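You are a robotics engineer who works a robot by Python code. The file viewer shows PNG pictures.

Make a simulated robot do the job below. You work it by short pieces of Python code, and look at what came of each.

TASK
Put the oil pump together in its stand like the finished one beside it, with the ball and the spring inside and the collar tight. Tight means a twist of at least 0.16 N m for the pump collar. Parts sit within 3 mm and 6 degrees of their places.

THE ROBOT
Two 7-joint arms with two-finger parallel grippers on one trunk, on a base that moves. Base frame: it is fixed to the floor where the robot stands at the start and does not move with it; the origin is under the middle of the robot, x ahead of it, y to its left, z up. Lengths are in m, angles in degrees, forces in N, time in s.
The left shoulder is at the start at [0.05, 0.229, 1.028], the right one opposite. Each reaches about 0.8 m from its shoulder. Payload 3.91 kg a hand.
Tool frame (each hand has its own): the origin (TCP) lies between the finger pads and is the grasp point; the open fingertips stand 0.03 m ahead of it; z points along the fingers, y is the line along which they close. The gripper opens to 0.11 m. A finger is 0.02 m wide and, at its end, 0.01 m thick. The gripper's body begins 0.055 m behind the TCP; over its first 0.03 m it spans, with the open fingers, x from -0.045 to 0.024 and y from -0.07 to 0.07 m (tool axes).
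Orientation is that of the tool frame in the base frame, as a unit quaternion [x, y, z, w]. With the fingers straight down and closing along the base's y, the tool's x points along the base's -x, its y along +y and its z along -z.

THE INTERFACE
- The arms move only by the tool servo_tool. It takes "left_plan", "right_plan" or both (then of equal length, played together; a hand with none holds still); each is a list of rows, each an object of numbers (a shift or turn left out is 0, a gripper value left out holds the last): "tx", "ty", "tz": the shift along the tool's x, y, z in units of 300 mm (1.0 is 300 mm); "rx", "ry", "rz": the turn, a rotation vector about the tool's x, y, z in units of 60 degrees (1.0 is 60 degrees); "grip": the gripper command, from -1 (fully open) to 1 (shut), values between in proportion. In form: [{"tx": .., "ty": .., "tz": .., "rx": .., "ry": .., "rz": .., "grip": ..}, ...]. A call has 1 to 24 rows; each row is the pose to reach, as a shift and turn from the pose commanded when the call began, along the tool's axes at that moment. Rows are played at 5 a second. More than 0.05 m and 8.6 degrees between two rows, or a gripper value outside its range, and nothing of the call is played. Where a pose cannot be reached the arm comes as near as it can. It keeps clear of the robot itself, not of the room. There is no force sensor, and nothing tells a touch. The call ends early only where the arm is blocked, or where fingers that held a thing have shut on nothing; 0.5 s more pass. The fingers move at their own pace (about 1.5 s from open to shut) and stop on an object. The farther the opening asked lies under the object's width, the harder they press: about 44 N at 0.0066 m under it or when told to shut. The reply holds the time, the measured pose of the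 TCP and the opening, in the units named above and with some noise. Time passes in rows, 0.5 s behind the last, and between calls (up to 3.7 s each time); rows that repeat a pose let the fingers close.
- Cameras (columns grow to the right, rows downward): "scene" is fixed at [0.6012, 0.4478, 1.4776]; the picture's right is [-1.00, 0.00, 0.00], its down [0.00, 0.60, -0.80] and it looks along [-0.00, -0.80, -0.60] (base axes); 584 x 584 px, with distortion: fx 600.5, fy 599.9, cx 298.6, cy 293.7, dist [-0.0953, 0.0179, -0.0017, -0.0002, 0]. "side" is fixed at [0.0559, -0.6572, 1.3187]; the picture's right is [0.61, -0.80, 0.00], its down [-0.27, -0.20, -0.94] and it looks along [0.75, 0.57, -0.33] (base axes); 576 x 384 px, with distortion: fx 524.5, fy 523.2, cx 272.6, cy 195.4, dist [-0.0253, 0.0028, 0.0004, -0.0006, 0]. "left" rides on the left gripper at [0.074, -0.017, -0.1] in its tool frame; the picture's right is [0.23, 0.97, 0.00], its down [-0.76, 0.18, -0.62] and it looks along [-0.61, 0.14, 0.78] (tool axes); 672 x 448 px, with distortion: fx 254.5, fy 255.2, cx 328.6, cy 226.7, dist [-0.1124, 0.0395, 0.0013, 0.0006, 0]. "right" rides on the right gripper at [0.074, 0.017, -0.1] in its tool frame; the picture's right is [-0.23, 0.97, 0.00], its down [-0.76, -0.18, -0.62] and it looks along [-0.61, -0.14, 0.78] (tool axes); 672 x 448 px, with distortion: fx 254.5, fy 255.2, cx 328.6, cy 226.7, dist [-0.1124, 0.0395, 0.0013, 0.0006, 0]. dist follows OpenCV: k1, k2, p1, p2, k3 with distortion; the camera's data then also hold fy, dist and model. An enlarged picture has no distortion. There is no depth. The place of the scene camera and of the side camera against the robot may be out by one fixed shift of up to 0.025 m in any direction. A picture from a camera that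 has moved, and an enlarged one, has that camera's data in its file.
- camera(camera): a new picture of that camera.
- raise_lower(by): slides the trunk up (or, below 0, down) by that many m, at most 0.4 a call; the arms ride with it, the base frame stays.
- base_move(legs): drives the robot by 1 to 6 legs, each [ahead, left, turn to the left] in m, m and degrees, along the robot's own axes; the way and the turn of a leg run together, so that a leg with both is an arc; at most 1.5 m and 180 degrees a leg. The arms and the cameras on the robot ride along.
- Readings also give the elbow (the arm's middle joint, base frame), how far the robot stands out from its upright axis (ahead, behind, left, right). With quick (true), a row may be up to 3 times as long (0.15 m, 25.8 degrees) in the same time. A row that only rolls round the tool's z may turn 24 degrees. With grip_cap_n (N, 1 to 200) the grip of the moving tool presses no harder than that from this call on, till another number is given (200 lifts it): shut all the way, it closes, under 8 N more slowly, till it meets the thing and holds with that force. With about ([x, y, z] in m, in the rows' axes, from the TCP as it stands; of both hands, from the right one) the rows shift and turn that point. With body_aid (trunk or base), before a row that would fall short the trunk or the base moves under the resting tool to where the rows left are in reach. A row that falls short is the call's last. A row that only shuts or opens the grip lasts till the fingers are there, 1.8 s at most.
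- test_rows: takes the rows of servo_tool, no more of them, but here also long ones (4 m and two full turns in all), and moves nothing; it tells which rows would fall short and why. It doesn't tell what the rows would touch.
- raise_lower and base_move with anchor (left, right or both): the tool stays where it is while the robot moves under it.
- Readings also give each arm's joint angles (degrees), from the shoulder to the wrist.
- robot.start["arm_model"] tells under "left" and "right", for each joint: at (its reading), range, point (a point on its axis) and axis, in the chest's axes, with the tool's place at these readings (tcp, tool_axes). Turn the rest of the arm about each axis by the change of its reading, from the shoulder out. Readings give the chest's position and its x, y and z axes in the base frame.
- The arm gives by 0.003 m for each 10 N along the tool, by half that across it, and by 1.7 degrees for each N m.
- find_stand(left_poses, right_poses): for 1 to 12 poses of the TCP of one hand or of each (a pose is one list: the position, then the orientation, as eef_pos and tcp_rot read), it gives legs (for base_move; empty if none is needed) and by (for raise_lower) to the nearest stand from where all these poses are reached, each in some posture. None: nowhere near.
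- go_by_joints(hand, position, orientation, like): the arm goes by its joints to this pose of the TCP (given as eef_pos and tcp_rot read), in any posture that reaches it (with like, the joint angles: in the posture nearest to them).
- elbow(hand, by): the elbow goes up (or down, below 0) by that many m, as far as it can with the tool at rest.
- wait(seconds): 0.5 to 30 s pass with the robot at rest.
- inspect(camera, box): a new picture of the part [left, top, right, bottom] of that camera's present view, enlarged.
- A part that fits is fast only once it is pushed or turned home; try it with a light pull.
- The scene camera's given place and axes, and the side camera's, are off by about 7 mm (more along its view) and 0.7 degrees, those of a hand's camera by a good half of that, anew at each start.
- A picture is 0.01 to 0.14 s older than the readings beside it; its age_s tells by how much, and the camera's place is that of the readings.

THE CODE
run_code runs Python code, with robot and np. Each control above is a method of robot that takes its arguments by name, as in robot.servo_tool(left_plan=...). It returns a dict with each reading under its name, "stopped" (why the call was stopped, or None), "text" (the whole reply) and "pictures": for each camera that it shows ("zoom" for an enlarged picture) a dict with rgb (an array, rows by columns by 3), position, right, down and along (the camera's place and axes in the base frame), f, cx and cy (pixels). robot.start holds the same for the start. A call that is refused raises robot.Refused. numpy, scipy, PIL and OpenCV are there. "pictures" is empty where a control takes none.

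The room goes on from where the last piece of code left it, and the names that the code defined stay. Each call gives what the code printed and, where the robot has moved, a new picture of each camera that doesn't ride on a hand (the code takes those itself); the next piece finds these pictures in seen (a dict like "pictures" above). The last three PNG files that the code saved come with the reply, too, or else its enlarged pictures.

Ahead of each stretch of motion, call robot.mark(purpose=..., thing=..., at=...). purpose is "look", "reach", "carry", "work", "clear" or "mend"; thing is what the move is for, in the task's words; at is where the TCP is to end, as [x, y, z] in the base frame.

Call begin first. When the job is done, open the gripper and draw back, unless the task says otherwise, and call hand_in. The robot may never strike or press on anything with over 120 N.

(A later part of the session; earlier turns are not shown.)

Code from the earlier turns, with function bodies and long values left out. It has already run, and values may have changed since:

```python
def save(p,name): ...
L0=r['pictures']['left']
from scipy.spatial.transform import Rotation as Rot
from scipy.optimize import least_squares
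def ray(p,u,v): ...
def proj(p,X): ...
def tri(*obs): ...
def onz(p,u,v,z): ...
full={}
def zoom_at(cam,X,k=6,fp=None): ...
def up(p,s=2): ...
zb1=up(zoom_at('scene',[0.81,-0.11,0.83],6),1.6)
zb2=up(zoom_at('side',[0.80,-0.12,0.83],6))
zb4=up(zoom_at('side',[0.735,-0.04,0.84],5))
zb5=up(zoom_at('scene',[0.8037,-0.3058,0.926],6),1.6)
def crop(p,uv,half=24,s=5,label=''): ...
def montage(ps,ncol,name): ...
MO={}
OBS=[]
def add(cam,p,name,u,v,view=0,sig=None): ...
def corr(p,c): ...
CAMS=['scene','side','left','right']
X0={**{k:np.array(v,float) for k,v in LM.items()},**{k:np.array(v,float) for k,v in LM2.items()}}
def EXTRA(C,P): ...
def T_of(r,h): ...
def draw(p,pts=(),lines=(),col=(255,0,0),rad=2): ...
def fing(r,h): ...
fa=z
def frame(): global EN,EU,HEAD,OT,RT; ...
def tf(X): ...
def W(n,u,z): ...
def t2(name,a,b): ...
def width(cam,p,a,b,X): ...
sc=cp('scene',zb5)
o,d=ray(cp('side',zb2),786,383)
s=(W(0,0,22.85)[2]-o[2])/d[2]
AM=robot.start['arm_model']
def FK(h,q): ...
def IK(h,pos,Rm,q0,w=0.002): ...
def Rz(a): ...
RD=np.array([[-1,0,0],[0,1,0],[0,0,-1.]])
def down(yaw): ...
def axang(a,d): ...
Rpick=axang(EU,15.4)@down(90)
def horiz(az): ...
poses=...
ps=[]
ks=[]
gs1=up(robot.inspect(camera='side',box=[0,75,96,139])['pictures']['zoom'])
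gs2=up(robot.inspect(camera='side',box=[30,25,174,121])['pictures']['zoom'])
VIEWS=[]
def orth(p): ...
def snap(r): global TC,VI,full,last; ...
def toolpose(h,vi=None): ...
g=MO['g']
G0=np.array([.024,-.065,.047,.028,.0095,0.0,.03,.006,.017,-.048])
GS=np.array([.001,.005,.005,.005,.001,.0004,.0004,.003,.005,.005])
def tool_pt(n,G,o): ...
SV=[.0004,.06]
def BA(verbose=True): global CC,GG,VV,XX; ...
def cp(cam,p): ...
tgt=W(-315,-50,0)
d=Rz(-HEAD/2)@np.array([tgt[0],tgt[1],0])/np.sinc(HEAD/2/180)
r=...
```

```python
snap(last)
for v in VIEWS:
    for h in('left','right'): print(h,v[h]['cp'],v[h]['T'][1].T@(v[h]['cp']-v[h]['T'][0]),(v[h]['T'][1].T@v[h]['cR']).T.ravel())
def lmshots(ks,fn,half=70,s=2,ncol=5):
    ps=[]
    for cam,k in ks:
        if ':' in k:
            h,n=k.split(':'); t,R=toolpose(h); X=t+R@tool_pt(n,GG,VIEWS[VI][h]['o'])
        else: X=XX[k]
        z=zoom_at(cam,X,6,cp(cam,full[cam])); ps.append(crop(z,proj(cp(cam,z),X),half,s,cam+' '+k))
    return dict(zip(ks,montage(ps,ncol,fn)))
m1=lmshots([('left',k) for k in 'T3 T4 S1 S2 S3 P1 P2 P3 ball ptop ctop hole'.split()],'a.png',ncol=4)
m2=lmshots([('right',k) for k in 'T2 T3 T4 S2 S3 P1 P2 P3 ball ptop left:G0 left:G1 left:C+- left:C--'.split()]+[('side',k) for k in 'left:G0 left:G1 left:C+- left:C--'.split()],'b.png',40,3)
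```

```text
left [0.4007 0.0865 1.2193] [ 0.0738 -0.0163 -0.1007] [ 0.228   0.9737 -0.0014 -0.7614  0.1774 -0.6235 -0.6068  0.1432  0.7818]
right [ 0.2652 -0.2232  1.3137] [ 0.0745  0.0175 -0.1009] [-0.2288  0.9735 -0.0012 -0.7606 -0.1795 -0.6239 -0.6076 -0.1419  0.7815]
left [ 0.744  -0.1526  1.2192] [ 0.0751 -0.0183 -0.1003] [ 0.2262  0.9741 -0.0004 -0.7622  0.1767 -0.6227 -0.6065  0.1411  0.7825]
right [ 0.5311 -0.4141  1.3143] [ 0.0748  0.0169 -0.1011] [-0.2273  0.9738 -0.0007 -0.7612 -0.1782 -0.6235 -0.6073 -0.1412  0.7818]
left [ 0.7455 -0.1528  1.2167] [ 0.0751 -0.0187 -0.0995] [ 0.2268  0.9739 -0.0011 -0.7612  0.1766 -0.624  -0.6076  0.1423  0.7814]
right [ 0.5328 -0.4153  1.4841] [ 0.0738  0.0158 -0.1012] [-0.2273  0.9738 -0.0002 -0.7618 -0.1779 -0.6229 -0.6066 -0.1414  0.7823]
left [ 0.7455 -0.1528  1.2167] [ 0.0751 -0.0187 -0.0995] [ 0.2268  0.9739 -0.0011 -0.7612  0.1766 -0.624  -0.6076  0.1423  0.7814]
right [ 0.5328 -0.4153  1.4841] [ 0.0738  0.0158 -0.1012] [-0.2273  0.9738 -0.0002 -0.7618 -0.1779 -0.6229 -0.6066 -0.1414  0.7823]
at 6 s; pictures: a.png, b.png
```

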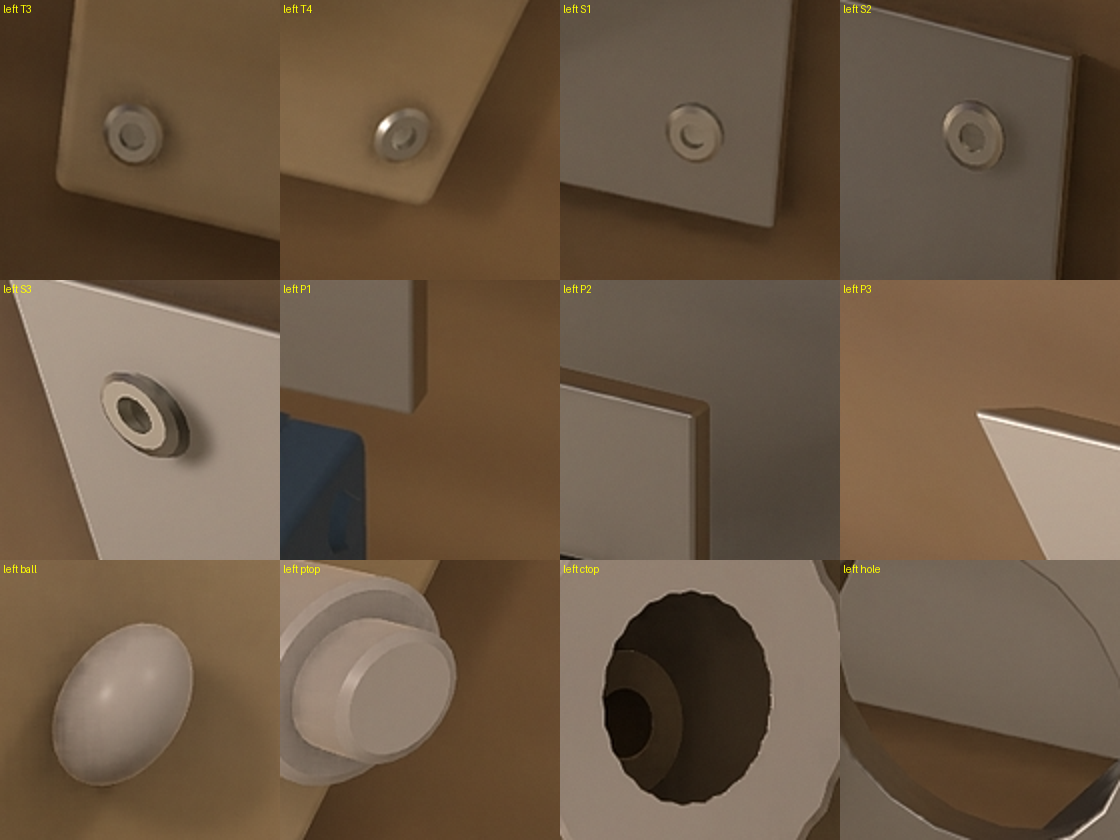

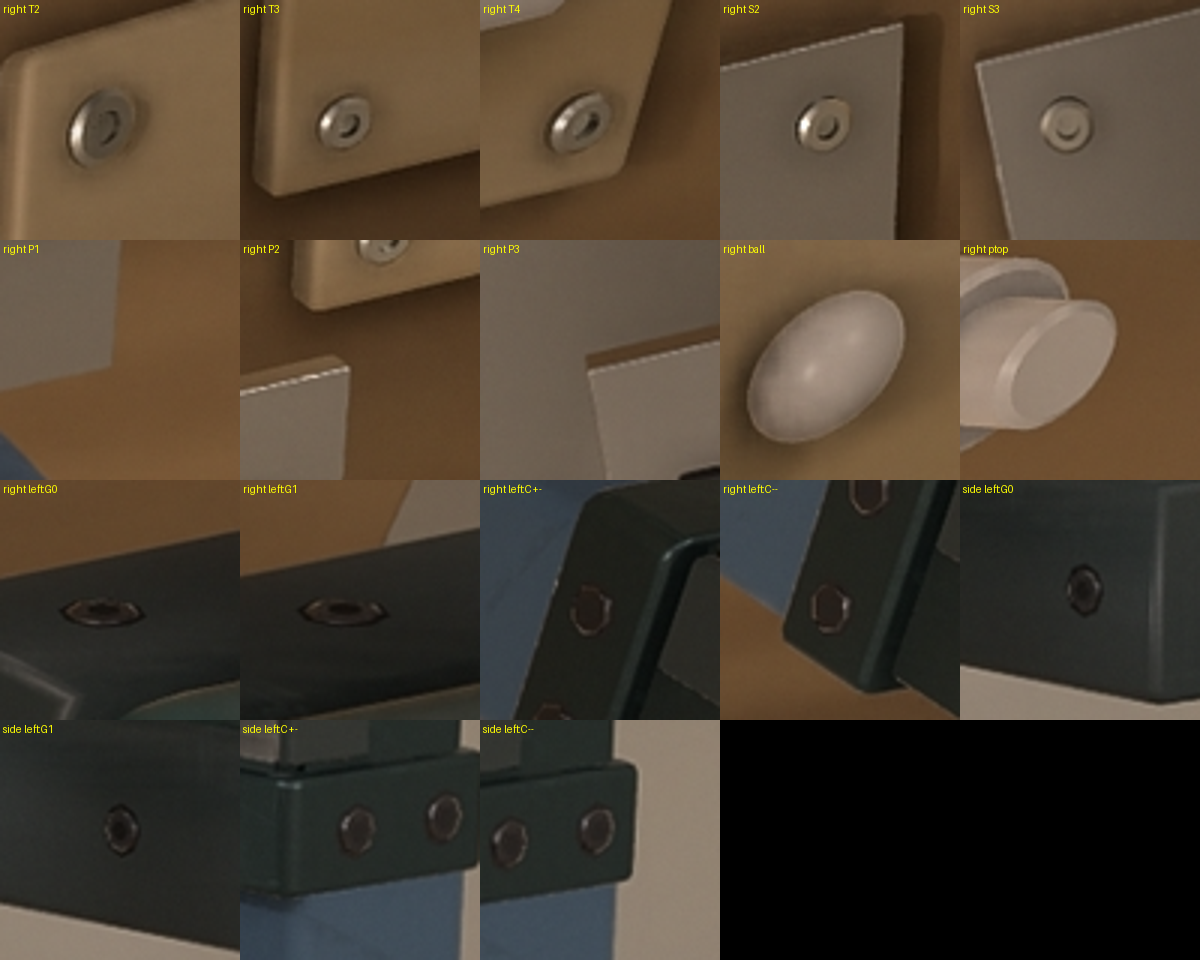

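```python
def addm(m,d,sig=None):
    for k,uv in d.items(): add(k[0],m[k],k[1],*uv,view=VI,sig=sig)
addm(m1,{('left',k):v for k,v in dict(T3=(132,135),T4=(404,136),S1=(693,133),S2=(971,136),S3=(133,413),P1=(413,413),P2=(694,417),P3=(976,413),ball=(123,704.5),ptop=(401,698),ctop=(688,698)).items()},.00012)
addm(m2,{('right',k):v for k,v in {'T2':(107,127),'T3':(348,123),'T4':(586,122),'S2':(827,125),'S3':(1068,125),'P1':(111,366),'P2':(350,367),'P3':(588,371),'ball':(826.5,367),'ptop':(1059,365),'left:G0':(102,609),'left:G1':(343,608),'left:C+-':(589,610),'left:C--':(829,608)}.items()})
addm(m2,{('side',k):v for k,v in {'left:G0':(1082,590),'left:G1':(119,831),'left:C+-':(359,832),'left:C--':(598,831)}.items()})
TCN={'left':np.array([.0743,-.0173,-.1003]),'right':np.array([.0743,.0173,-.1003])}
def toolpose(h,vi=None):
    v=VIEWS[VI if vi is None else vi][h]; R=v['cR']@TC[h][1].T; return v['cp']-R@TCN[h],R
SV=[.0006,.08]
BA()
for k in XX: print(k,tf(XX[k]),end='; ')
print()
hx=[t2('hex top near lo',(zb1,541,290),(zb2,631,276)), t2('hex top near hi',(zb1,565,252),(zb2,662,296)),
t2('hex top far lo',(zb1,406,237),(zb2,730,211)), t2('hex top far hi',(zb1,432,199),(zb2,760,228)),
t2('hex side near lo',(zb1,598,394),(zb2,601,403)), t2('hex side far hi',(zb1,358,250),(zb2,830,289))]
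t2('post top near lo',(zb1,648,322),(zb2,628,411));t2('tube end',(zb1,103,910),(zb2,315,112)); t2('cone',(zb1,263,661),(zb2,467,200))
def cph(h,p,vi=None):
    vi=VI if vi is None else vi; q=corr(p,CC[h]); V=VV.get((h,vi),np.zeros(6)); t=toolpose(h,vi)[0]; R=Rot.from_rotvec(V[3:]).as_matrix()
    q['position']=t+V[:3]+R@(q['position']-t)
    for k in('right','down','along'): q[k]=R@q[k]
    return q
zl3=up(zoom_at('left',W(160,125,22),5,cph('left',full['left']))); save(draw(cph('left',zl3),pts=hx,rad=4),'a.png')
zl4=up(zoom_at('left',XX['hole'],6,cph('left',full['left']))); 
def circ(c,r,R=np.eye(3),n=48): return [np.array(c)+R@np.array([r*np.cos(a),r*np.sin(a),0]) for a in np.linspace(0,2*np.pi,n+1)]
save(draw(cph('left',zl4),lines=[circ(XX['hole'],.016)]),'b.png')
print('reading',tf(last['left_eef_pos']),'cam',tf(toolpose('left')[0]),'fit',tf(toolpose('left')[0]+VV[('left',VI)][:3]))
```

```text
cost 85.8 173 head -15.37 G [ 23.6 -64.3  46.   25.3   9.6   1.   29.9   5.5  16.7 -48.8]
scene [-1.5 -2.1  5.2] [-0.36 -0.6   0.14] [3.8 8.5 1.8]
side [-3.7 -0.3  2.8] [ 0.08  0.32 -0.01] [3.8 8.5 1.8]
left [ 0.8 -2.7 -0.8] [-0.01 -0.46  0.04] []
right [ 1.4 -1.1  2.1] [-0.07  0.26  0.08] []
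T2 [ 0.6515 -0.1605  0.8119] [0.5 0.4 0.8] [0. 0. 0.]
T4 [0.8933 0.0016 0.8118] [0.7 0.5 0.8] [190.2 220.5  -0.1]
ball [0.7334 0.0175 0.8162] [0.6 0.5 0.8] [ 31.8 193.3   4.3]
ctop [ 0.7503 -0.1443  0.8262] [0.6 0.4 0.8] [91.  41.8 14.3]
hole [ 0.8174 -0.2944  0.9249] [0.6 0.5 0.7] [195.5 -85.1 113. ]
ptop [0.7853 0.0018 0.8933] [0.6 0.5 0.8] [ 86.  192.   81.4]
('left', 0) [ 0.07 -0.15 -0.55] [ 0.03 -0.01 -0.04]; ('left', 3) [0.54 0.06 1.15] [ 0.07 -0.01  0.04]; ('right', 0) [-0.33 -0.23 -0.02] [0.01 0.06 0.05]; ('right', 3) [-0.29  0.3  -0.58] [ 0.04 -0.05 -0.01]; 
P1 [235.4 -50.3 113. ]; P2 [165.7 -50.3 113. ]; P3 [ 165.8 -270.4  113.1]; P4 [ 235.4 -270.4  113. ]; S1 [233.1 -42.   -4.1]; S2 [162.2 -42.   -4.1]; S3 [ 162.2 -278.4   -4.1]; S4 [ 233.1 -278.4   -4.1]; T1 [ -0.  220.5   0. ]; T2 [0. 0. 0.]; T3 [190.3  -0.   -0. ]; T4 [190.2 220.5  -0.1]; ball [ 31.8 193.3   4.3]; ctop [91.  41.8 14.3]; hole [195.5 -85.1 113. ]; ptop [ 86.  192.   81.4]; 
hex top near lo [145.   85.2  38.5] [0.0003, 0.0003]
hex top near hi [145.   77.2  38.2] [0.0002, 0.0002]
hex top far lo [166.1  85.2  43.9] [0.0002, 0.0002]
hex top far hi [165.9  77.3  44. ] [0.0002, 0.0002]
hex side near lo [139.1  85.3  17.1] [0.0002, 0.0002]
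hex side far hi [181.4  77.1  28.2] [0.0002, 0.0002]
post top near lo [135.5  73.9  21.8] [0.0001, 0.0001]
tube end [160.3 192.   23.3] [0.0001, 0.0001]
cone [160.1 147.9  23.2] [0.0001, 0.0001]
reading [164.   50.7 305.4] cam [163.3  49.3 304.7] fit [163.8  49.5 305.8]
at 6 s; pictures: a.png, b.png
```

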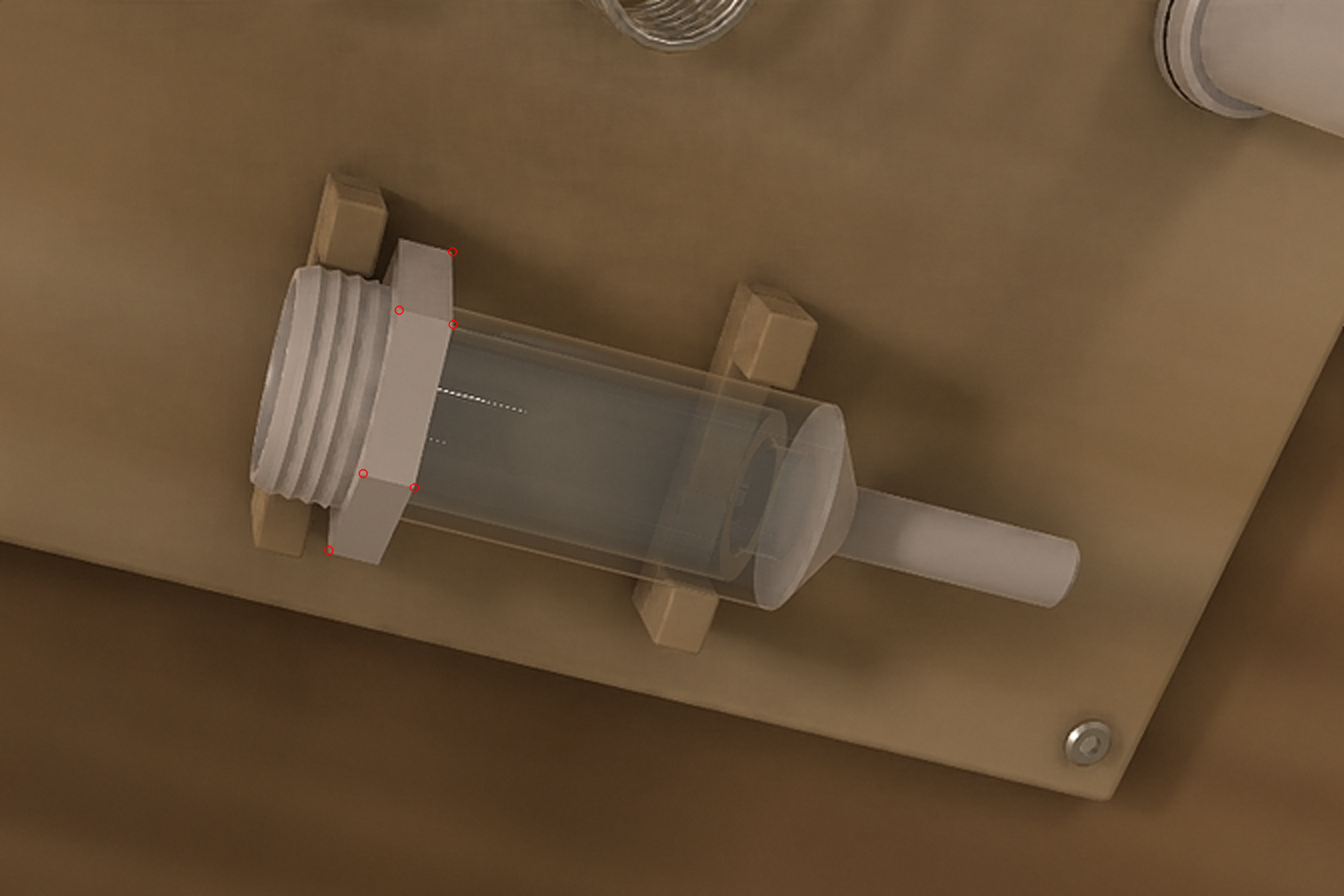

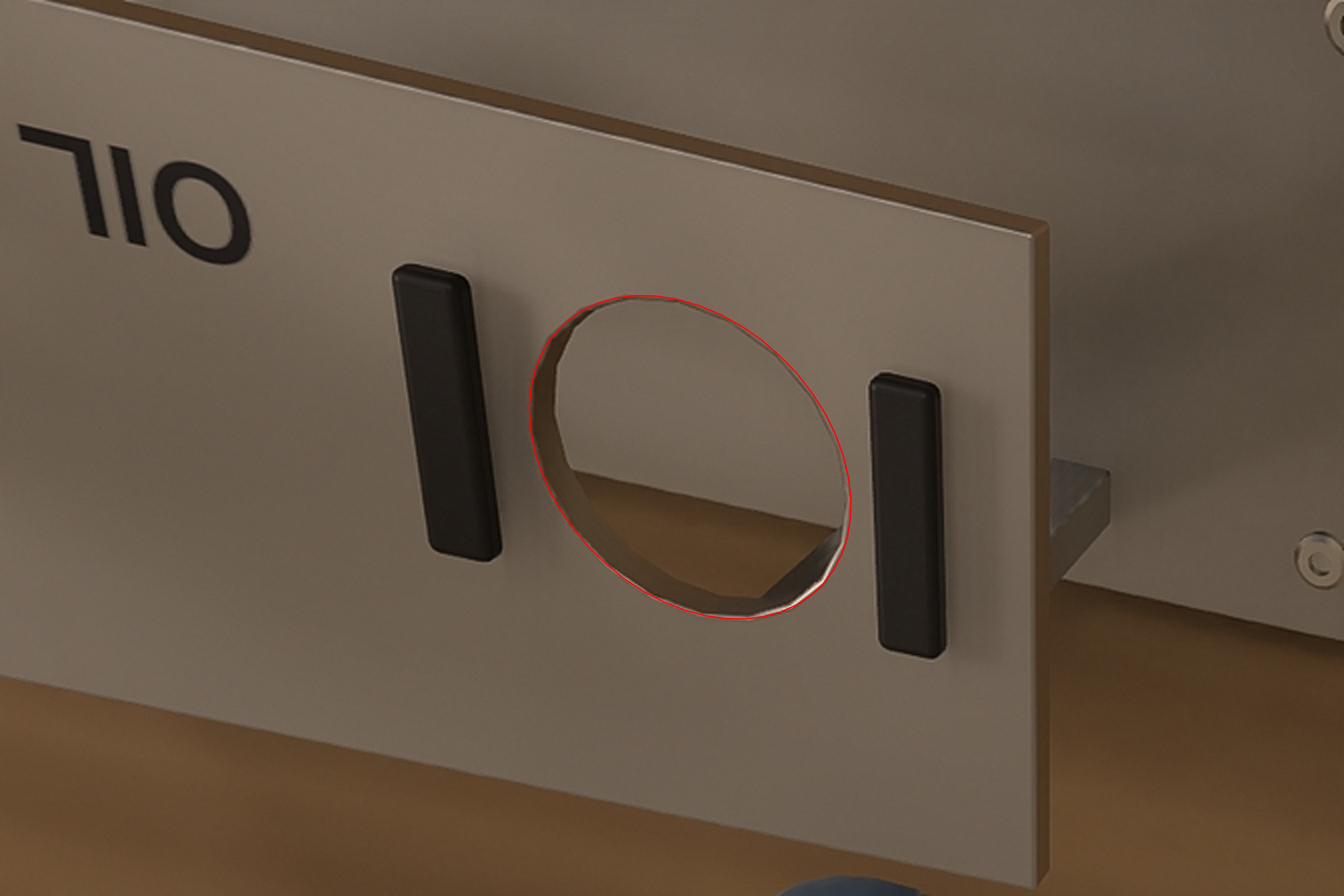

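```python
from scipy.spatial.transform import Slerp
def gv(o): return float(np.clip(1-2*o/110.,-1,1))
def fitpose(h,vi=None):
    vi=VI if vi is None else vi; t,R=toolpose(h,vi); V=VV.get((h,vi),np.zeros(6)); return t+V[:3],Rot.from_rotvec(V[3:]).as_matrix()@R
CMD={h:fitpose(h) for h in('left','right')}
def path(h,wps,vm=.04,wm=7.8,blend=.03,rk=None,ease=2.5):
    # wps: (pos,R) ; corners rounded; rk: fractions of the way at which each orientation is reached
    P=[CMD[h][0]]+[np.array(w[0]) for w in wps]; Rs=[CMD[h][1]]+[w[1] for w in wps]
    pts=[P[0]];par=[0.]
    for i in range(1,len(P)-1):
        a=P[i-1]-P[i];b=P[i+1]-P[i];la=np.linalg.norm(a);lb=np.linalg.norm(b); bl=blend[i-1] if hasattr(blend,'__len__') else blend
        fa_=min(bl/la,.9 if i==1 else .49);fb_=min(bl/lb,.9 if i==len(P)-2 else .49)
        for s in np.linspace(0,1,15): pts.append(P[i]+(1-s)**2*fa_*a+s*s*fb_*b); par.append(i-(1-s)**2*fa_+s*s*fb_)
    pts.append(P[-1]);par.append(len(P)-1.); pts=np.array(pts)
    S=np.linspace(0,len(P)-1,600); Q=np.stack([np.interp(S,par,pts[:,k]) for k in range(3)],1); sl=Slerp(np.arange(len(P)),Rot.from_matrix(Rs)); O=sl(S)
    c=np.r_[0,np.cumsum(np.maximum(np.linalg.norm(np.diff(Q,axis=0),axis=1)/vm,np.degrees((O[1:]*O[:-1].inv()).magnitude())/wm)+1e-9)]
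    n=1
    while True:
        w=np.minimum(1,np.minimum(np.arange(1,n+1),np.arange(n,0,-1))/ease)
        if w.sum()>=c[-1]:break
        n+=1
    s=np.interp(np.cumsum(w)/w.sum()*c[-1],c,S)
    return [(np.array([np.interp(x,S,Q[:,k]) for k in range(3)]),sl(x).as_matrix()) for x in s]
def rows(h,poses,grip=None):
    t0,R0=CMD[h]; out=[]
    for i,(t,R) in enumerate(poses):
        d=R0.T@(t-t0)/.3; w=np.degrees(Rot.from_matrix(R0.T@R).as_rotvec())/60
        row=dict(zip(('tx','ty','tz','rx','ry','rz'),map(float,np.r_[d,w])))
        g=grip[i] if isinstance(grip,list) else grip
        if g is not None: row['grip']=g
        out.append(row)
    return out
def report(h,r):
    t,R=T_of(r,h); t2_,R2=toolpose(h)
    print(f"t={r['time']} stopped={r['stopped']} cmd",tf(CMD[h][0]),'read',tf(t),'cam',tf(t2_),'rot err',(RT.T@np.degrees(Rot.from_matrix(R2@CMD[h][1].T).as_rotvec())).round(2),'open',r[h+'_opening'],'q',r[h+'_joint angles'],'chest z',r['chest position'][2])
def play(h,poses,grip=None,**kw):
    assert len(poses)<=24,len(poses)
    r=robot.servo_tool(**{h+'_plan':rows(h,poses,grip)},**kw); snap(r); CMD[h]=poses[-1]; report(h,r)
    if r['stopped']: print(r['text']); raise RuntimeError('stopped')
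    return r
def test(h,poses): 
    r=robot.test_rows(**{h+'_plan':rows(h,poses)}); print(len(poses),'rows:',r['text']); return r
def mark(p,t,X): robot.mark(purpose=p,thing=t,at=[round(float(v),4) for v in X])
TH=8
Rb=axang(EU,15.2)@down(90)   # body frame in the cradle: x = up-axis of the body
Rpick=Rb@axang([0,1,0],-TH); print(RT.T@Rpick)
tip=W(160.25,87.5,22.65)+Rb[:,2]*.007
Pg=tip-Rpick[:,2]*.03
pre=Pg-Rpick[:,2]*.04
ps=path('left',[(pre-Rpick[:,2]*.05,Rpick),(pre,Rpick)],blend=.04)
r=test('left',ps); print({k:v for k,v in r.items() if k!='text'})
```

```text
[[-0.0365 -0.965  -0.2596]
 [-0.9903  0.      0.1392]
 [-0.1343  0.2622 -0.9556]]
15 rows: every row is in reach
{'stopped': None, 'every row is in reach': '', 'pictures': {}}
at 6 s; pictures: scene, side
```

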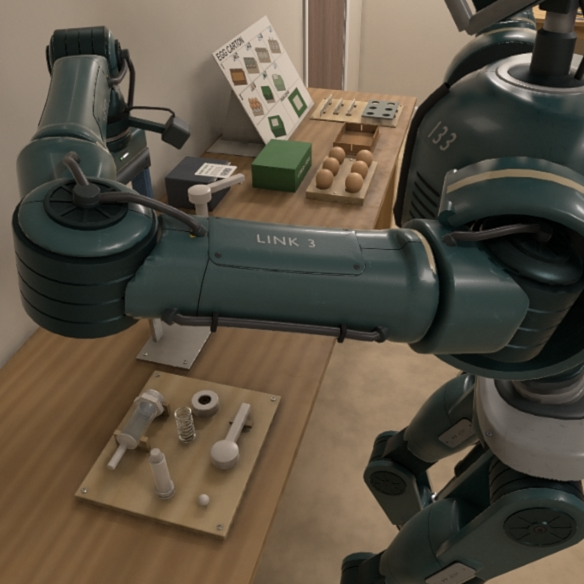

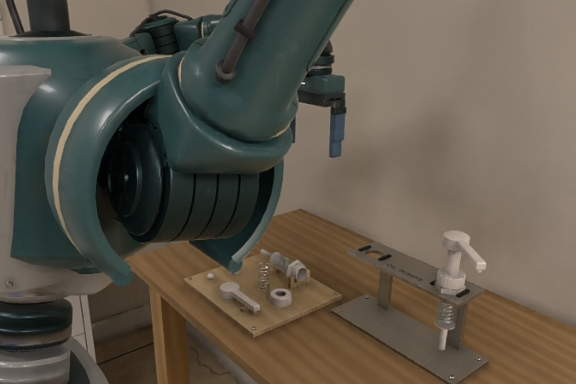

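```python
mark('reach','pump body',Pg)
r=play('left',ps,gv(52))
save(up(full['left']),'a.png')
m1=lmshots([('left',k) for k in 'T3 T4 T1 ball ptop ctop'.split()]+[('side',k) for k in 'left:G0 left:G1 left:G2 left:G3 left:C++ left:C-+'.split()]+[('right',k) for k in 'left:G0 left:G3 T2 T3'.split()],'b.png',ncol=4)
```

```text
t=9.0 stopped=None cmd [176.6  77.8  82.8] read [175.8  77.5  83. ] cam [174.2  79.2  82.7] rot err [-0.16  0.24 -0.27] open 0.0524 q [85.0, 20.3, -105.2, 72.0, -82.1, 88.2, -40.2] chest z 1.1973
at 9 s; pictures: scene, side, a.png, b.png
```

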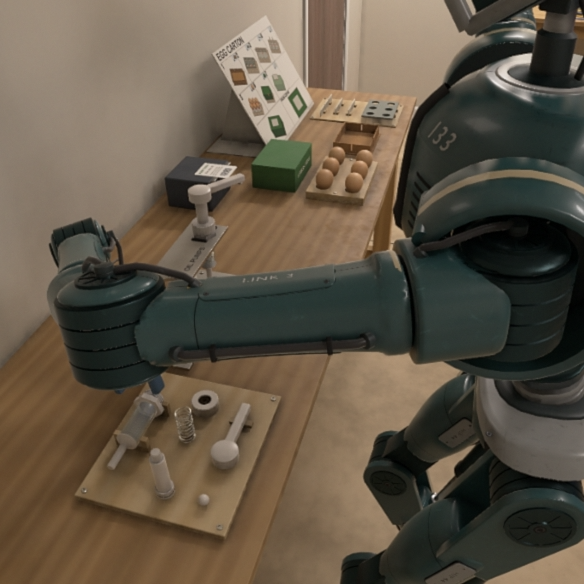

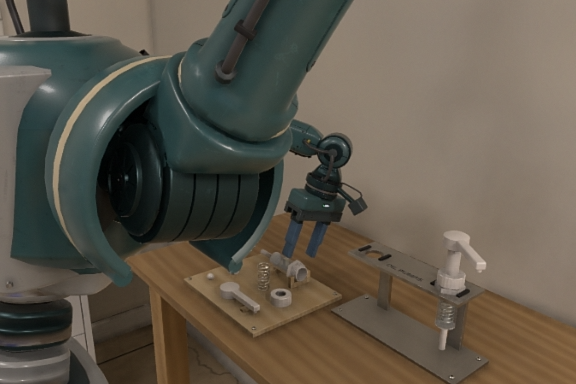

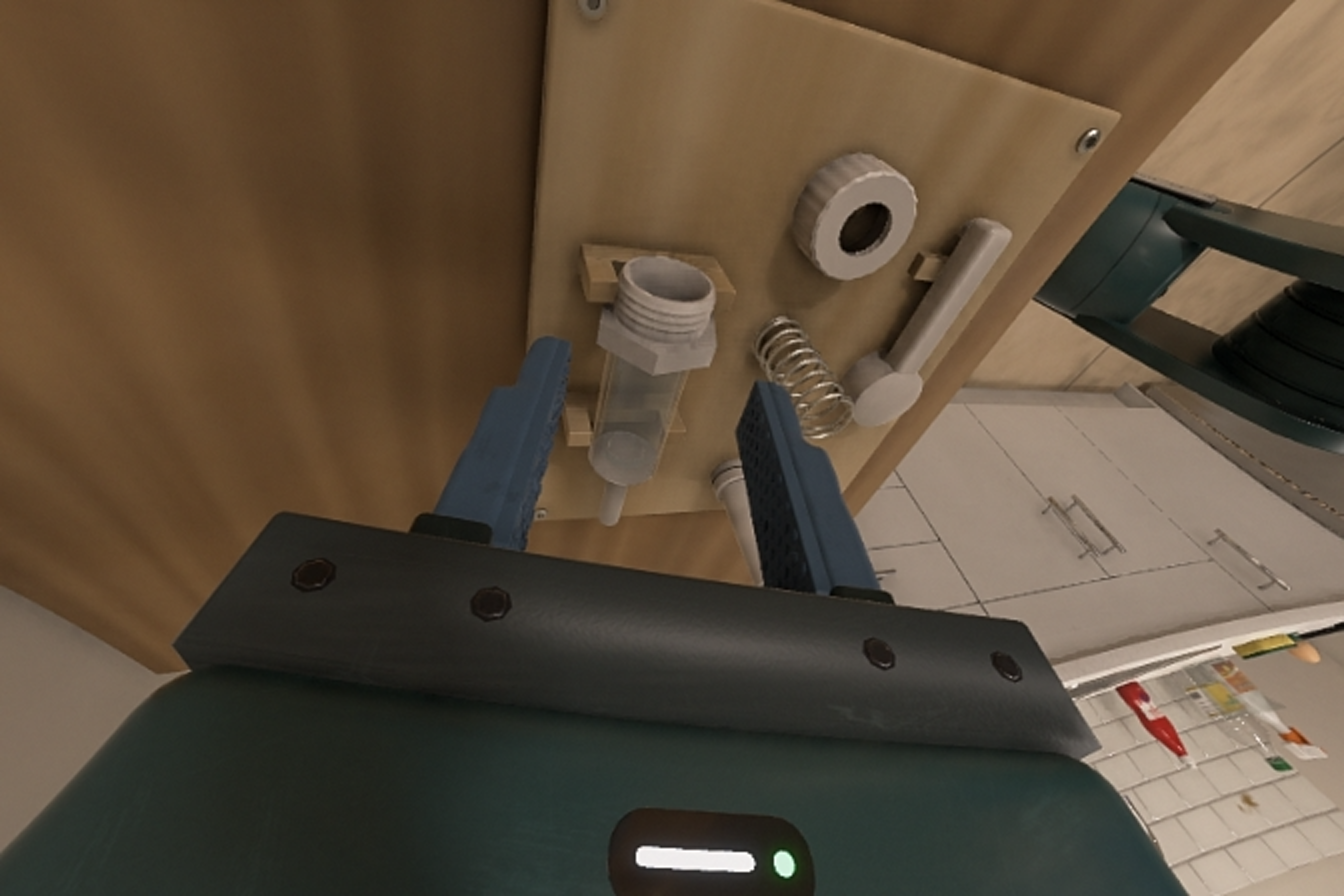

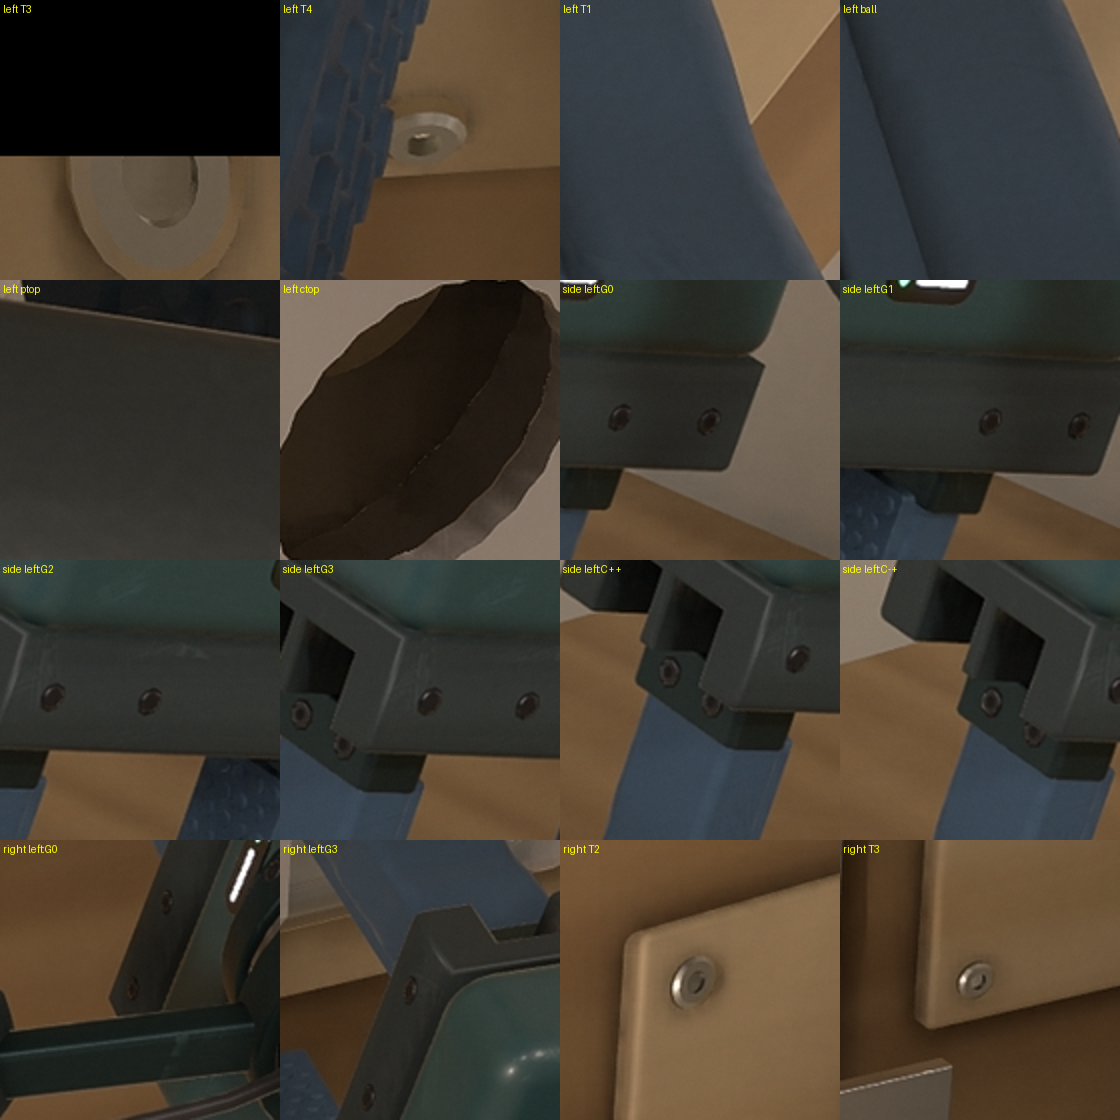

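```python
addm(m1,{('left','T3'):(160,178),('left','T4'):(424,144),('side','left:G0'):(709,421),('side','left:G1'):(991,422),('side','left:G2'):(151,701),('side','left:G3'):(431,702),('side','left:C-+'):(989,702),('right','left:G0'):(131,989),('right','left:G3'):(409,990),('right','T2'):(697,982),('right','T3'):(978,980)})
for n,X,a,b,c in zip(['H0','H1','H2','H3','H4','H5'],hx,[(541,290),(565,252),(406,237),(432,199),(598,394),(358,250)],[(631,276),(662,296),(730,211),(760,228),(601,403),(830,289)],[(454,323),(398,310),(415,488),(362,476),(452,252),(328,552)]):
    X0[n]=X; add('scene',zb1,n,*a); add('side',zb2,n,*b); add('left',zl3,n,*c,view=3)
zz=up(zoom_at('left',W(160,81,28),6,cp('left',full['left']))); save(draw(cp('left',zz),pts=hx,rad=3),'a.png')
m2=lmshots([('left','T2')],'b.png',half=120,s=2,ncol=1)
```

```text
at 9 s; pictures: a.png, b.png
```

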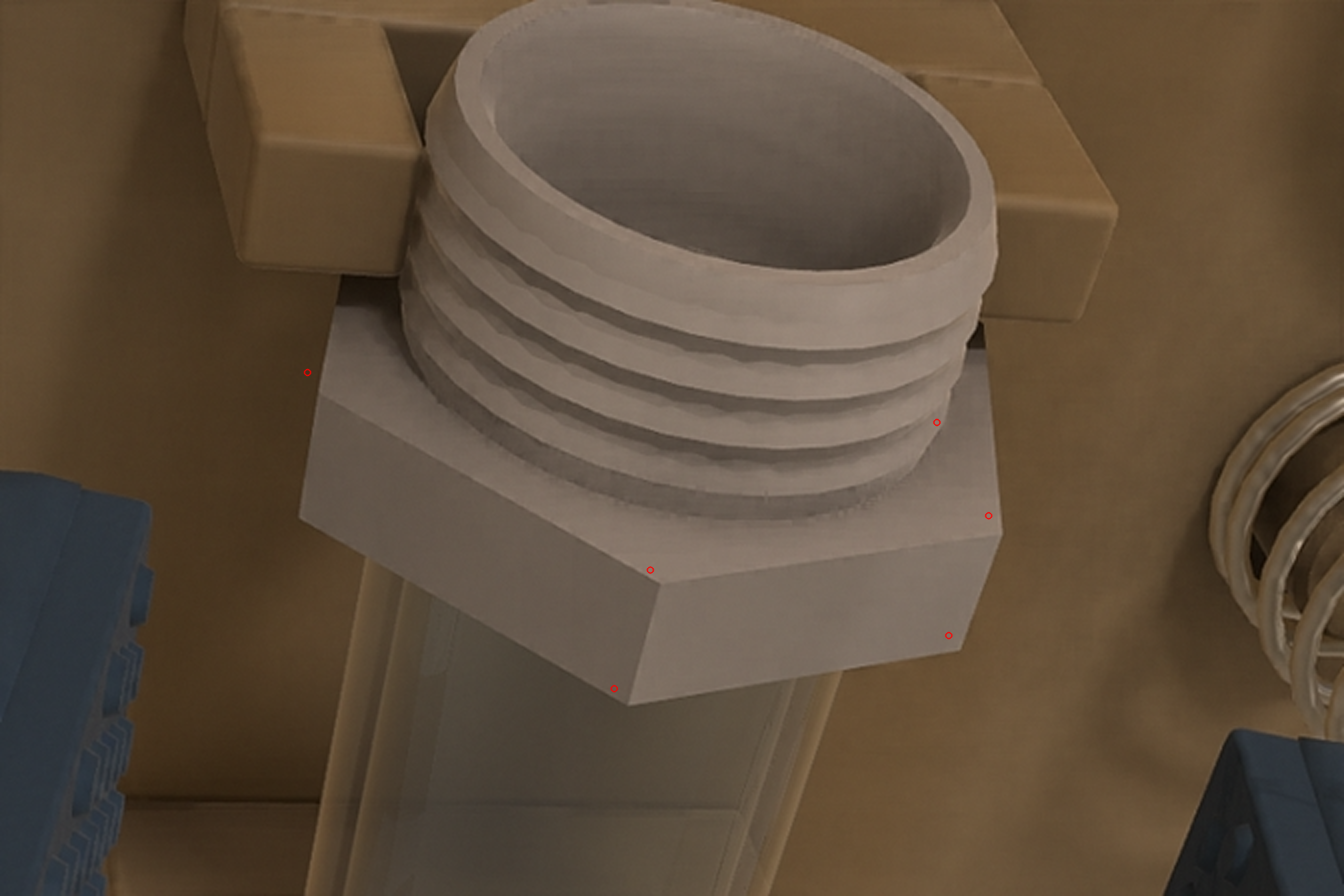

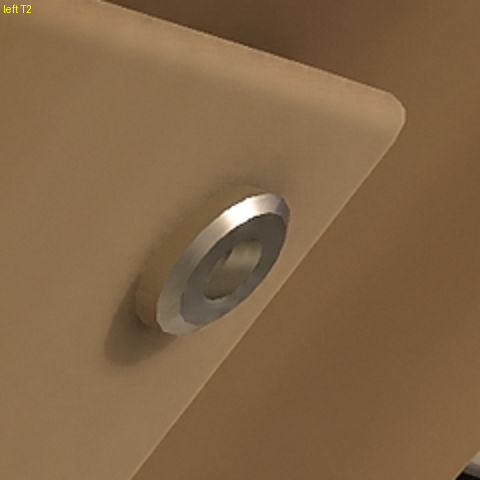

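```python
addm(m2,{('left','T2'):(233,270)},.0001)
for n,uv in dict(H0=(961,650),H1=(1002,533),H2=(629,705),H3=(661,584),H5=(322,392)).items(): add('left',zz,n,*uv,view=VI,sig=.0001)
_E=EXTRA
def EXTRA(C,P): return _E(C,P)+[(np.linalg.norm(P['T1']-P['T2'])-.22)/.0003,(np.linalg.norm(P['T3']-P['T2'])-.19)/.0003]
SV=[.0008,.13]
BA()
t,R=fitpose('left'); print('fit',tf(t),RT.T@np.degrees(Rot.from_matrix(R@CMD['left'][1].T).as_rotvec()),'cmd',tf(CMD['left'][0]))
for k in XX: print(k,tf(XX[k]),end='; ')
```

```text
cost 108.2 227 head -15.38 G [ 23.6 -64.4  46.   25.2   9.6   1.   29.8   5.5  16.6 -48.8]
scene [-1.4 -2.4  5.7] [-0.39 -0.59  0.16] [3.9 8.4 2. ]
side [-3.9 -0.3  3.6] [ 0.08  0.31 -0.  ] [3.9 8.4 2. ]
left [ 0.8 -2.7 -0.9] [-0.02 -0.44  0.03] []
right [ 1.4 -1.1  2. ] [-0.08  0.27  0.08] []
T2 [ 0.6513 -0.1602  0.8124] [0.4 0.4 0.7] [0. 0. 0.]
T4 [0.893  0.0017 0.8124] [0.5 0.5 0.7] [190.1 220.2  -0.1]
ball [0.7331 0.0175 0.8168] [0.5 0.4 0.7] [ 31.7 193.1   4.4]
ctop [ 0.7501 -0.1441  0.8267] [0.5 0.4 0.7] [90.9 41.8 14.3]
hole [ 0.8171 -0.2941  0.9253] [0.5 0.5 0.6] [195.3 -85.1 112.9]
ptop [0.785  0.0018 0.8938] [0.5 0.4 0.6] [ 85.9 191.7  81.4]
('left', 0) [ 0.1  -0.31 -0.43] [ 0.04 -0.02 -0.06]; ('left', 3) [0.19 0.22 1.25] [ 0.08 -0.01  0.02]; ('left', 4) [ 0.42 -0.92  0.23] [0.05 0.03 0.15]; ('right', 0) [-0.15 -0.12 -0.  ] [0.02 0.08 0.06]; ('right', 3) [-0.48  0.73 -0.93] [ 0.05 -0.05 -0.02]; ('right', 4) [-0.08  0.37 -0.12] [ 0.04 -0.01  0.05]; 
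fit [175.   78.2  82.4] [-0.1212  0.283  -0.1217] cmd [176.8  77.5  82.3]
H0 [144.7  85.1  38.5]; H1 [144.8  77.   38.3]; H2 [165.9  85.2  44. ]; H3 [165.9  77.2  43.9]; H4 [139.   85.2  17.1]; H5 [181.3  77.1  28.3]; P1 [235.1 -50.3 112.9]; P2 [165.5 -50.3 112.9]; P3 [ 165.6 -270.1  112.9]; P4 [ 235.1 -270.1  112.9]; S1 [232.8 -42.   -4.1]; S2 [162.  -42.   -4.1]; S3 [ 162.  -278.1   -4.1]; S4 [ 232.8 -278.1   -4.1]; T1 [ -0.  220.3   0. ]; T2 [0. 0. 0.]; T3 [190.1   0.   -0. ]; T4 [190.1 220.2  -0.1]; ball [ 31.7 193.1   4.4]; ctop [90.9 41.8 14.3]; hole [195.3 -85.1 112.9]; ptop [ 85.9 191.7  81.4];
at 9 s; pictures: none, as the robot has not moved
```

```python
CMD['left']=fitpose('left')
tip=W(160.15,87.6,22.7)+Rb[:,2]*.007; Pg=tip-Rpick[:,2]*.03
ps=path('left',[(Pg,Rpick)],vm=.015); ps+= [ps[-1]]
r=play('left',ps,[None]*(len(ps)-1)+[1.0],grip_cap_n=40)
save(up(full['left']),'a.png'); save(up(zoom_at('side',W(160,85,40),6,cp('side',full['side']))),'b.png')
m1=lmshots([('left',k) for k in 'H0 H1 H2 H3 H5 T2'.split()]+[('side',k) for k in 'left:G0 left:G3'.split()],'c.png',ncol=4)
```

```text
t=11.2 stopped=None cmd [166.1  83.4  44.6] read [167.1  83.8  44.3] cam [166.5  84.4  43.9] rot err [-0.06 -0.09  0.  ] open 0.0368 q [81.3, 20.7, -106.7, 71.8, -84.8, 84.3, -39.9] chest z 1.1972
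at 11 s; pictures: scene, side, a.png, b.png, c.png
```

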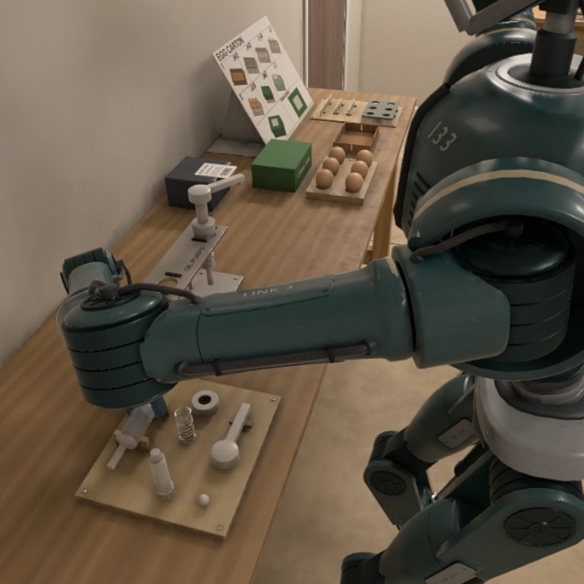

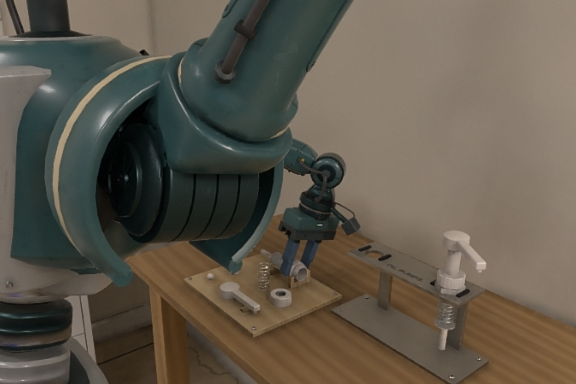

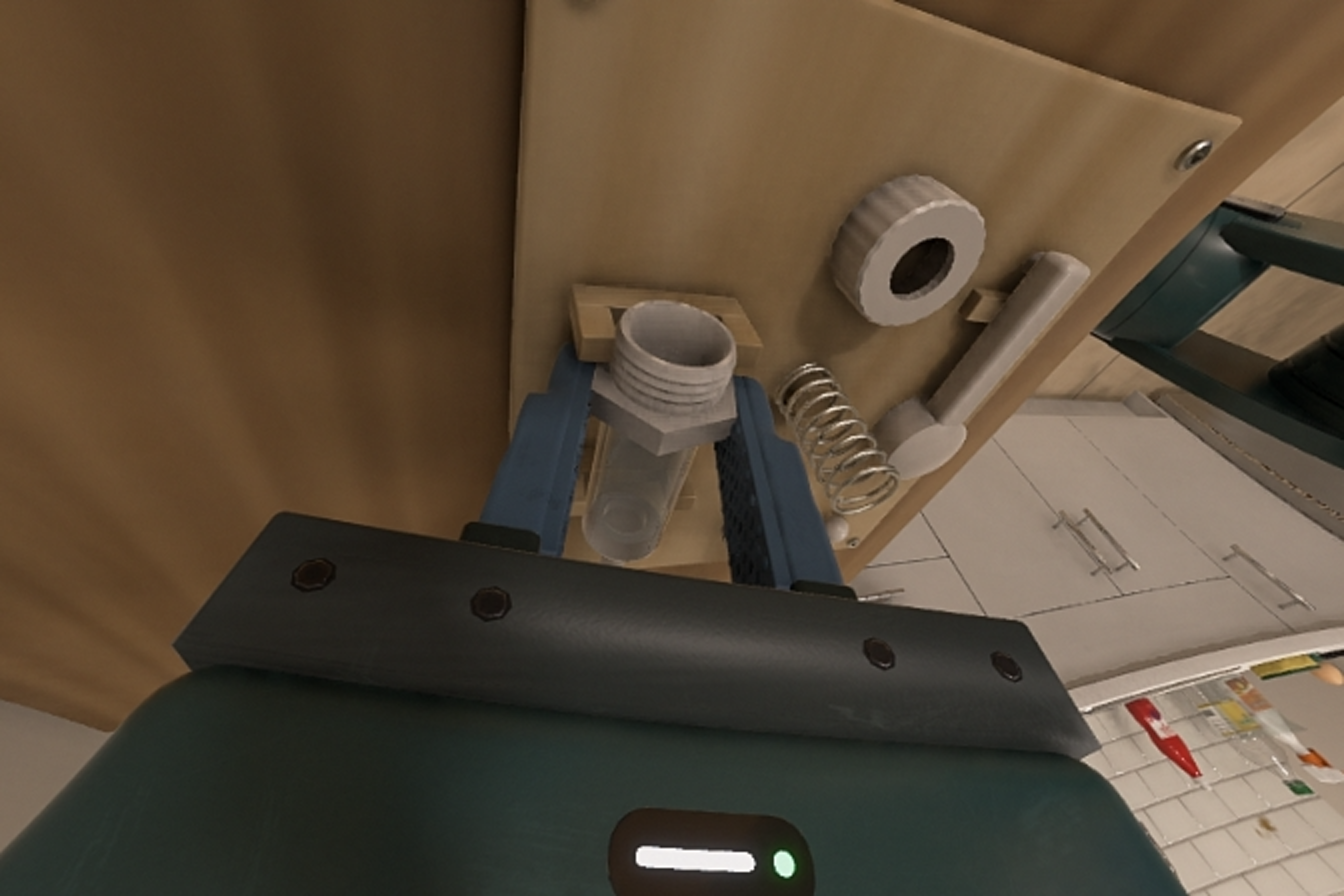

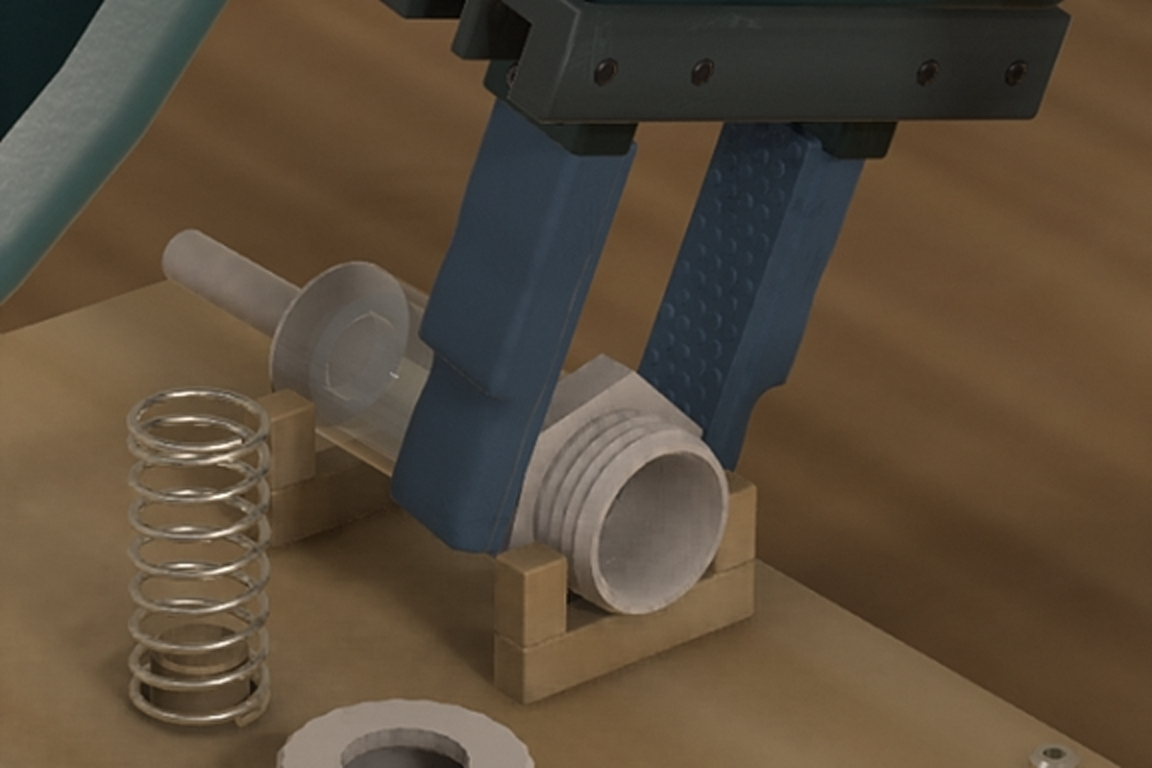

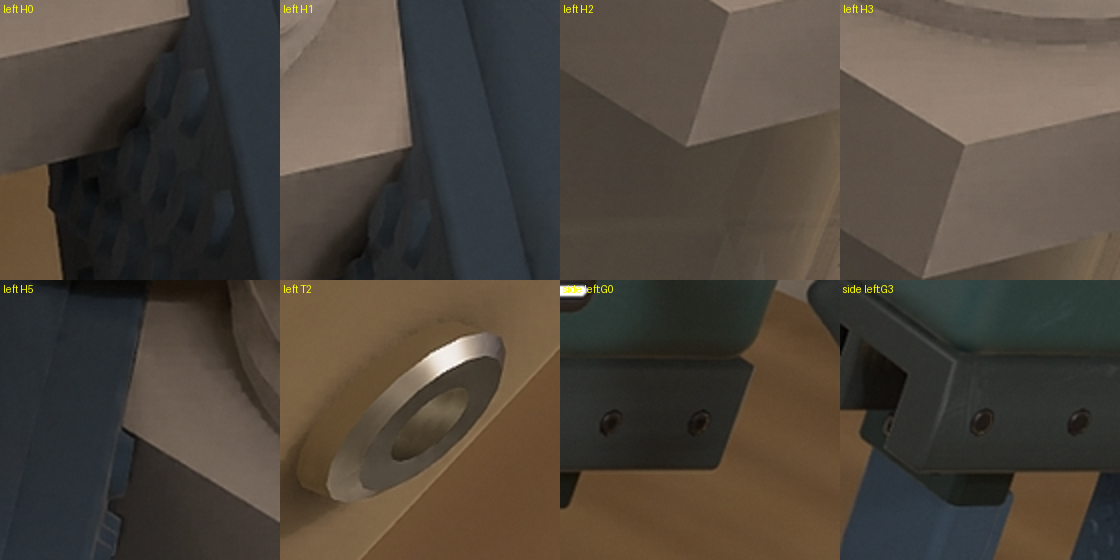

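```python
addm(m1,{('left','T2'):(429,424),('side','left:G0'):(700,422),('side','left:G3'):(983,422)})
addm(m1,{('left','H2'):(688,146),('left','H3'):(965,145),('left','H1'):(412,146)},.0004)
BA(False)
t,R=fitpose('left'); print('fit',tf(t))
Bo=W(160.15,85.15,22.7); bo=R.T@(Bo-t); bR=axang([0,1,0],TH); print(bo, np.degrees(Rot.from_matrix(R.T@Rb).as_rotvec()))
def byb(X,RB): Rt=RB@bR.T; return (X-Rt@bo,Rt)
RBp=horiz(-60); sl=Slerp([0,1],Rot.from_matrix([Rb,RBp]))
ps=path('left',[(CMD['left'][0]+[0,0,.05],Rpick),byb(W(175,10,240),sl(.9).as_matrix()),byb(W(195.3,-85.1,233),RBp)],blend=[.02,.05])
test('left',ps)
for t_,R_ in ps: print(tf(t_+R_@bo),'tube',tf(t_+R_@(bo-bR[:,0]*.107)),'wrist',tf(t_-R_[:,2]*.19),'cam',tf(t_+R_@[.1,-.02,-.11]))
test('left',ps[1::2]+[ps[-1],byb(W(195.3,-85.1,186),RBp),byb(W(195.3,-85.1,128),RBp)])
```

```text
cost 112.0 239 head -15.37 G [ 23.7 -64.4  46.   25.2   9.6   1.   29.8   5.5  16.6 -48.8]
T2 [ 0.6514 -0.1602  0.8125] [0.4 0.4 0.6] [0. 0. 0.]
T4 [0.893  0.0018 0.8124] [0.5 0.4 0.6] [190.1 220.2  -0.1]
ball [0.7332 0.0176 0.8168] [0.4 0.4 0.6] [ 31.7 193.1   4.4]
ctop [ 0.7501 -0.144   0.8268] [0.4 0.4 0.6] [90.9 41.8 14.3]
hole [ 0.8171 -0.294   0.9254] [0.4 0.4 0.6] [195.3 -85.1 112.9]
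ptop [0.7851 0.0019 0.8939] [0.4 0.4 0.6] [ 85.9 191.7  81.4]
('left', 0) [ 0.08 -0.33 -0.45] [ 0.03  0.   -0.06]; ('left', 3) [0.18 0.24 1.27] [0.08 0.01 0.02]; ('left', 4) [ 0.52 -0.86  0.23] [0.   0.03 0.16]; ('left', 5) [-0.15 -0.14 -0.07] [ 0.1  -0.1  -0.03]; ('right', 0) [-0.15 -0.11 -0.  ] [0.02 0.08 0.06]; ('right', 3) [-0.46  0.82 -0.88] [ 0.05 -0.04 -0.02]; ('right', 4) [-0.03  0.36 -0.1 ] [ 0.04 -0.01  0.06]; 
fit [166.3  84.1  43.8]
[0.0021 0.0005 0.0219] [-0.1598  8.0641 -0.0013]
17 rows: every row is in reach
[159.8  84.3  39.2] tube [159.8 191.3  39.2] wrist [215.4  56.9 241.9] cam [210.3 -31.  146.7]
[159.8  83.1  70.6] tube [159.8 190.1  70.6] wrist [215.4  55.6 273.2] cam [210.3 -32.3 178.1]
[160.6  77.7  85.1] tube [156.7 184.1  75.2] wrist [209.   71.  291.3] cam [210.9 -25.3 204.6]
[161.8  71.1  96.7] tube [153.6 175.4  74.3] wrist [199.9  90.4 304.2] cam [210.5 -14.9 229.4]
[163.   63.9 110. ] tube [151.3 164.4  75.4] wrist [189.7 108.6 315.4] cam [208.8  -3.9 253.9]
[164.3  56.7 123.8] tube [149.8 152.   77.2] wrist [178.5 125.8 323.6] cam [205.8   8.2 276.5]
[165.7  49.8 137.8] tube [149.3 138.2  79.9] wrist [166.7 141.7 328.7] cam [201.6  21.  296.9]
[167.2  43.1 152.2] tube [149.7 123.4  83.8] wrist [154.3 156.1 331. ] cam [196.2  34.4 315. ]
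[168.6  36.6 166.9] tube [151.1 107.6  88.9] wrist [141.7 168.4 330.6] cam [189.7  48.  330.7]
[170.1  30.4 181.9] tube [153.3  91.1  95.4] wrist [129.  178.4 327.8] cam [182.3  61.4 344. ]
[171.6  24.2 195.9] tube [156.5  73.8 102.3] wrist [116.6 185.6 321.6] cam [174.2  74.1 353.7]
[173.4  17.7 207.7] tube [160.9  55.6 108.4] wrist [104.8 189.4 311.3] cam [165.8  85.3 358.6]
[175.3  11.1 217.6] tube [166.1  36.7 114.1] wrist [ 94.  189.8 297.4] cam [157.1  94.9 359.2]
[178.1  -1.7 229.3] tube [172.6  12.8 123.4] wrist [ 86.1 180.4 286.7] cam [150.1  95.3 360.5]
[185.5 -39.3 236.4] tube [182.5 -31.6 129.7] wrist [ 87.4 143.4 279.9] cam [151.6  64.8 360.5]
[192.1 -69.9 234.1] tube [191.  -67.3 127.2] wrist [ 89.5 112.7 266.9] cam [153.6  39.3 352.5]
[195.3 -85.1 233. ] tube [195.3 -85.1 126. ] wrist [ 90.7  97.1 260.4] cam [154.6  26.4 348.3]
11 rows: every row is in reach
at 11 s; pictures: scene, side
```

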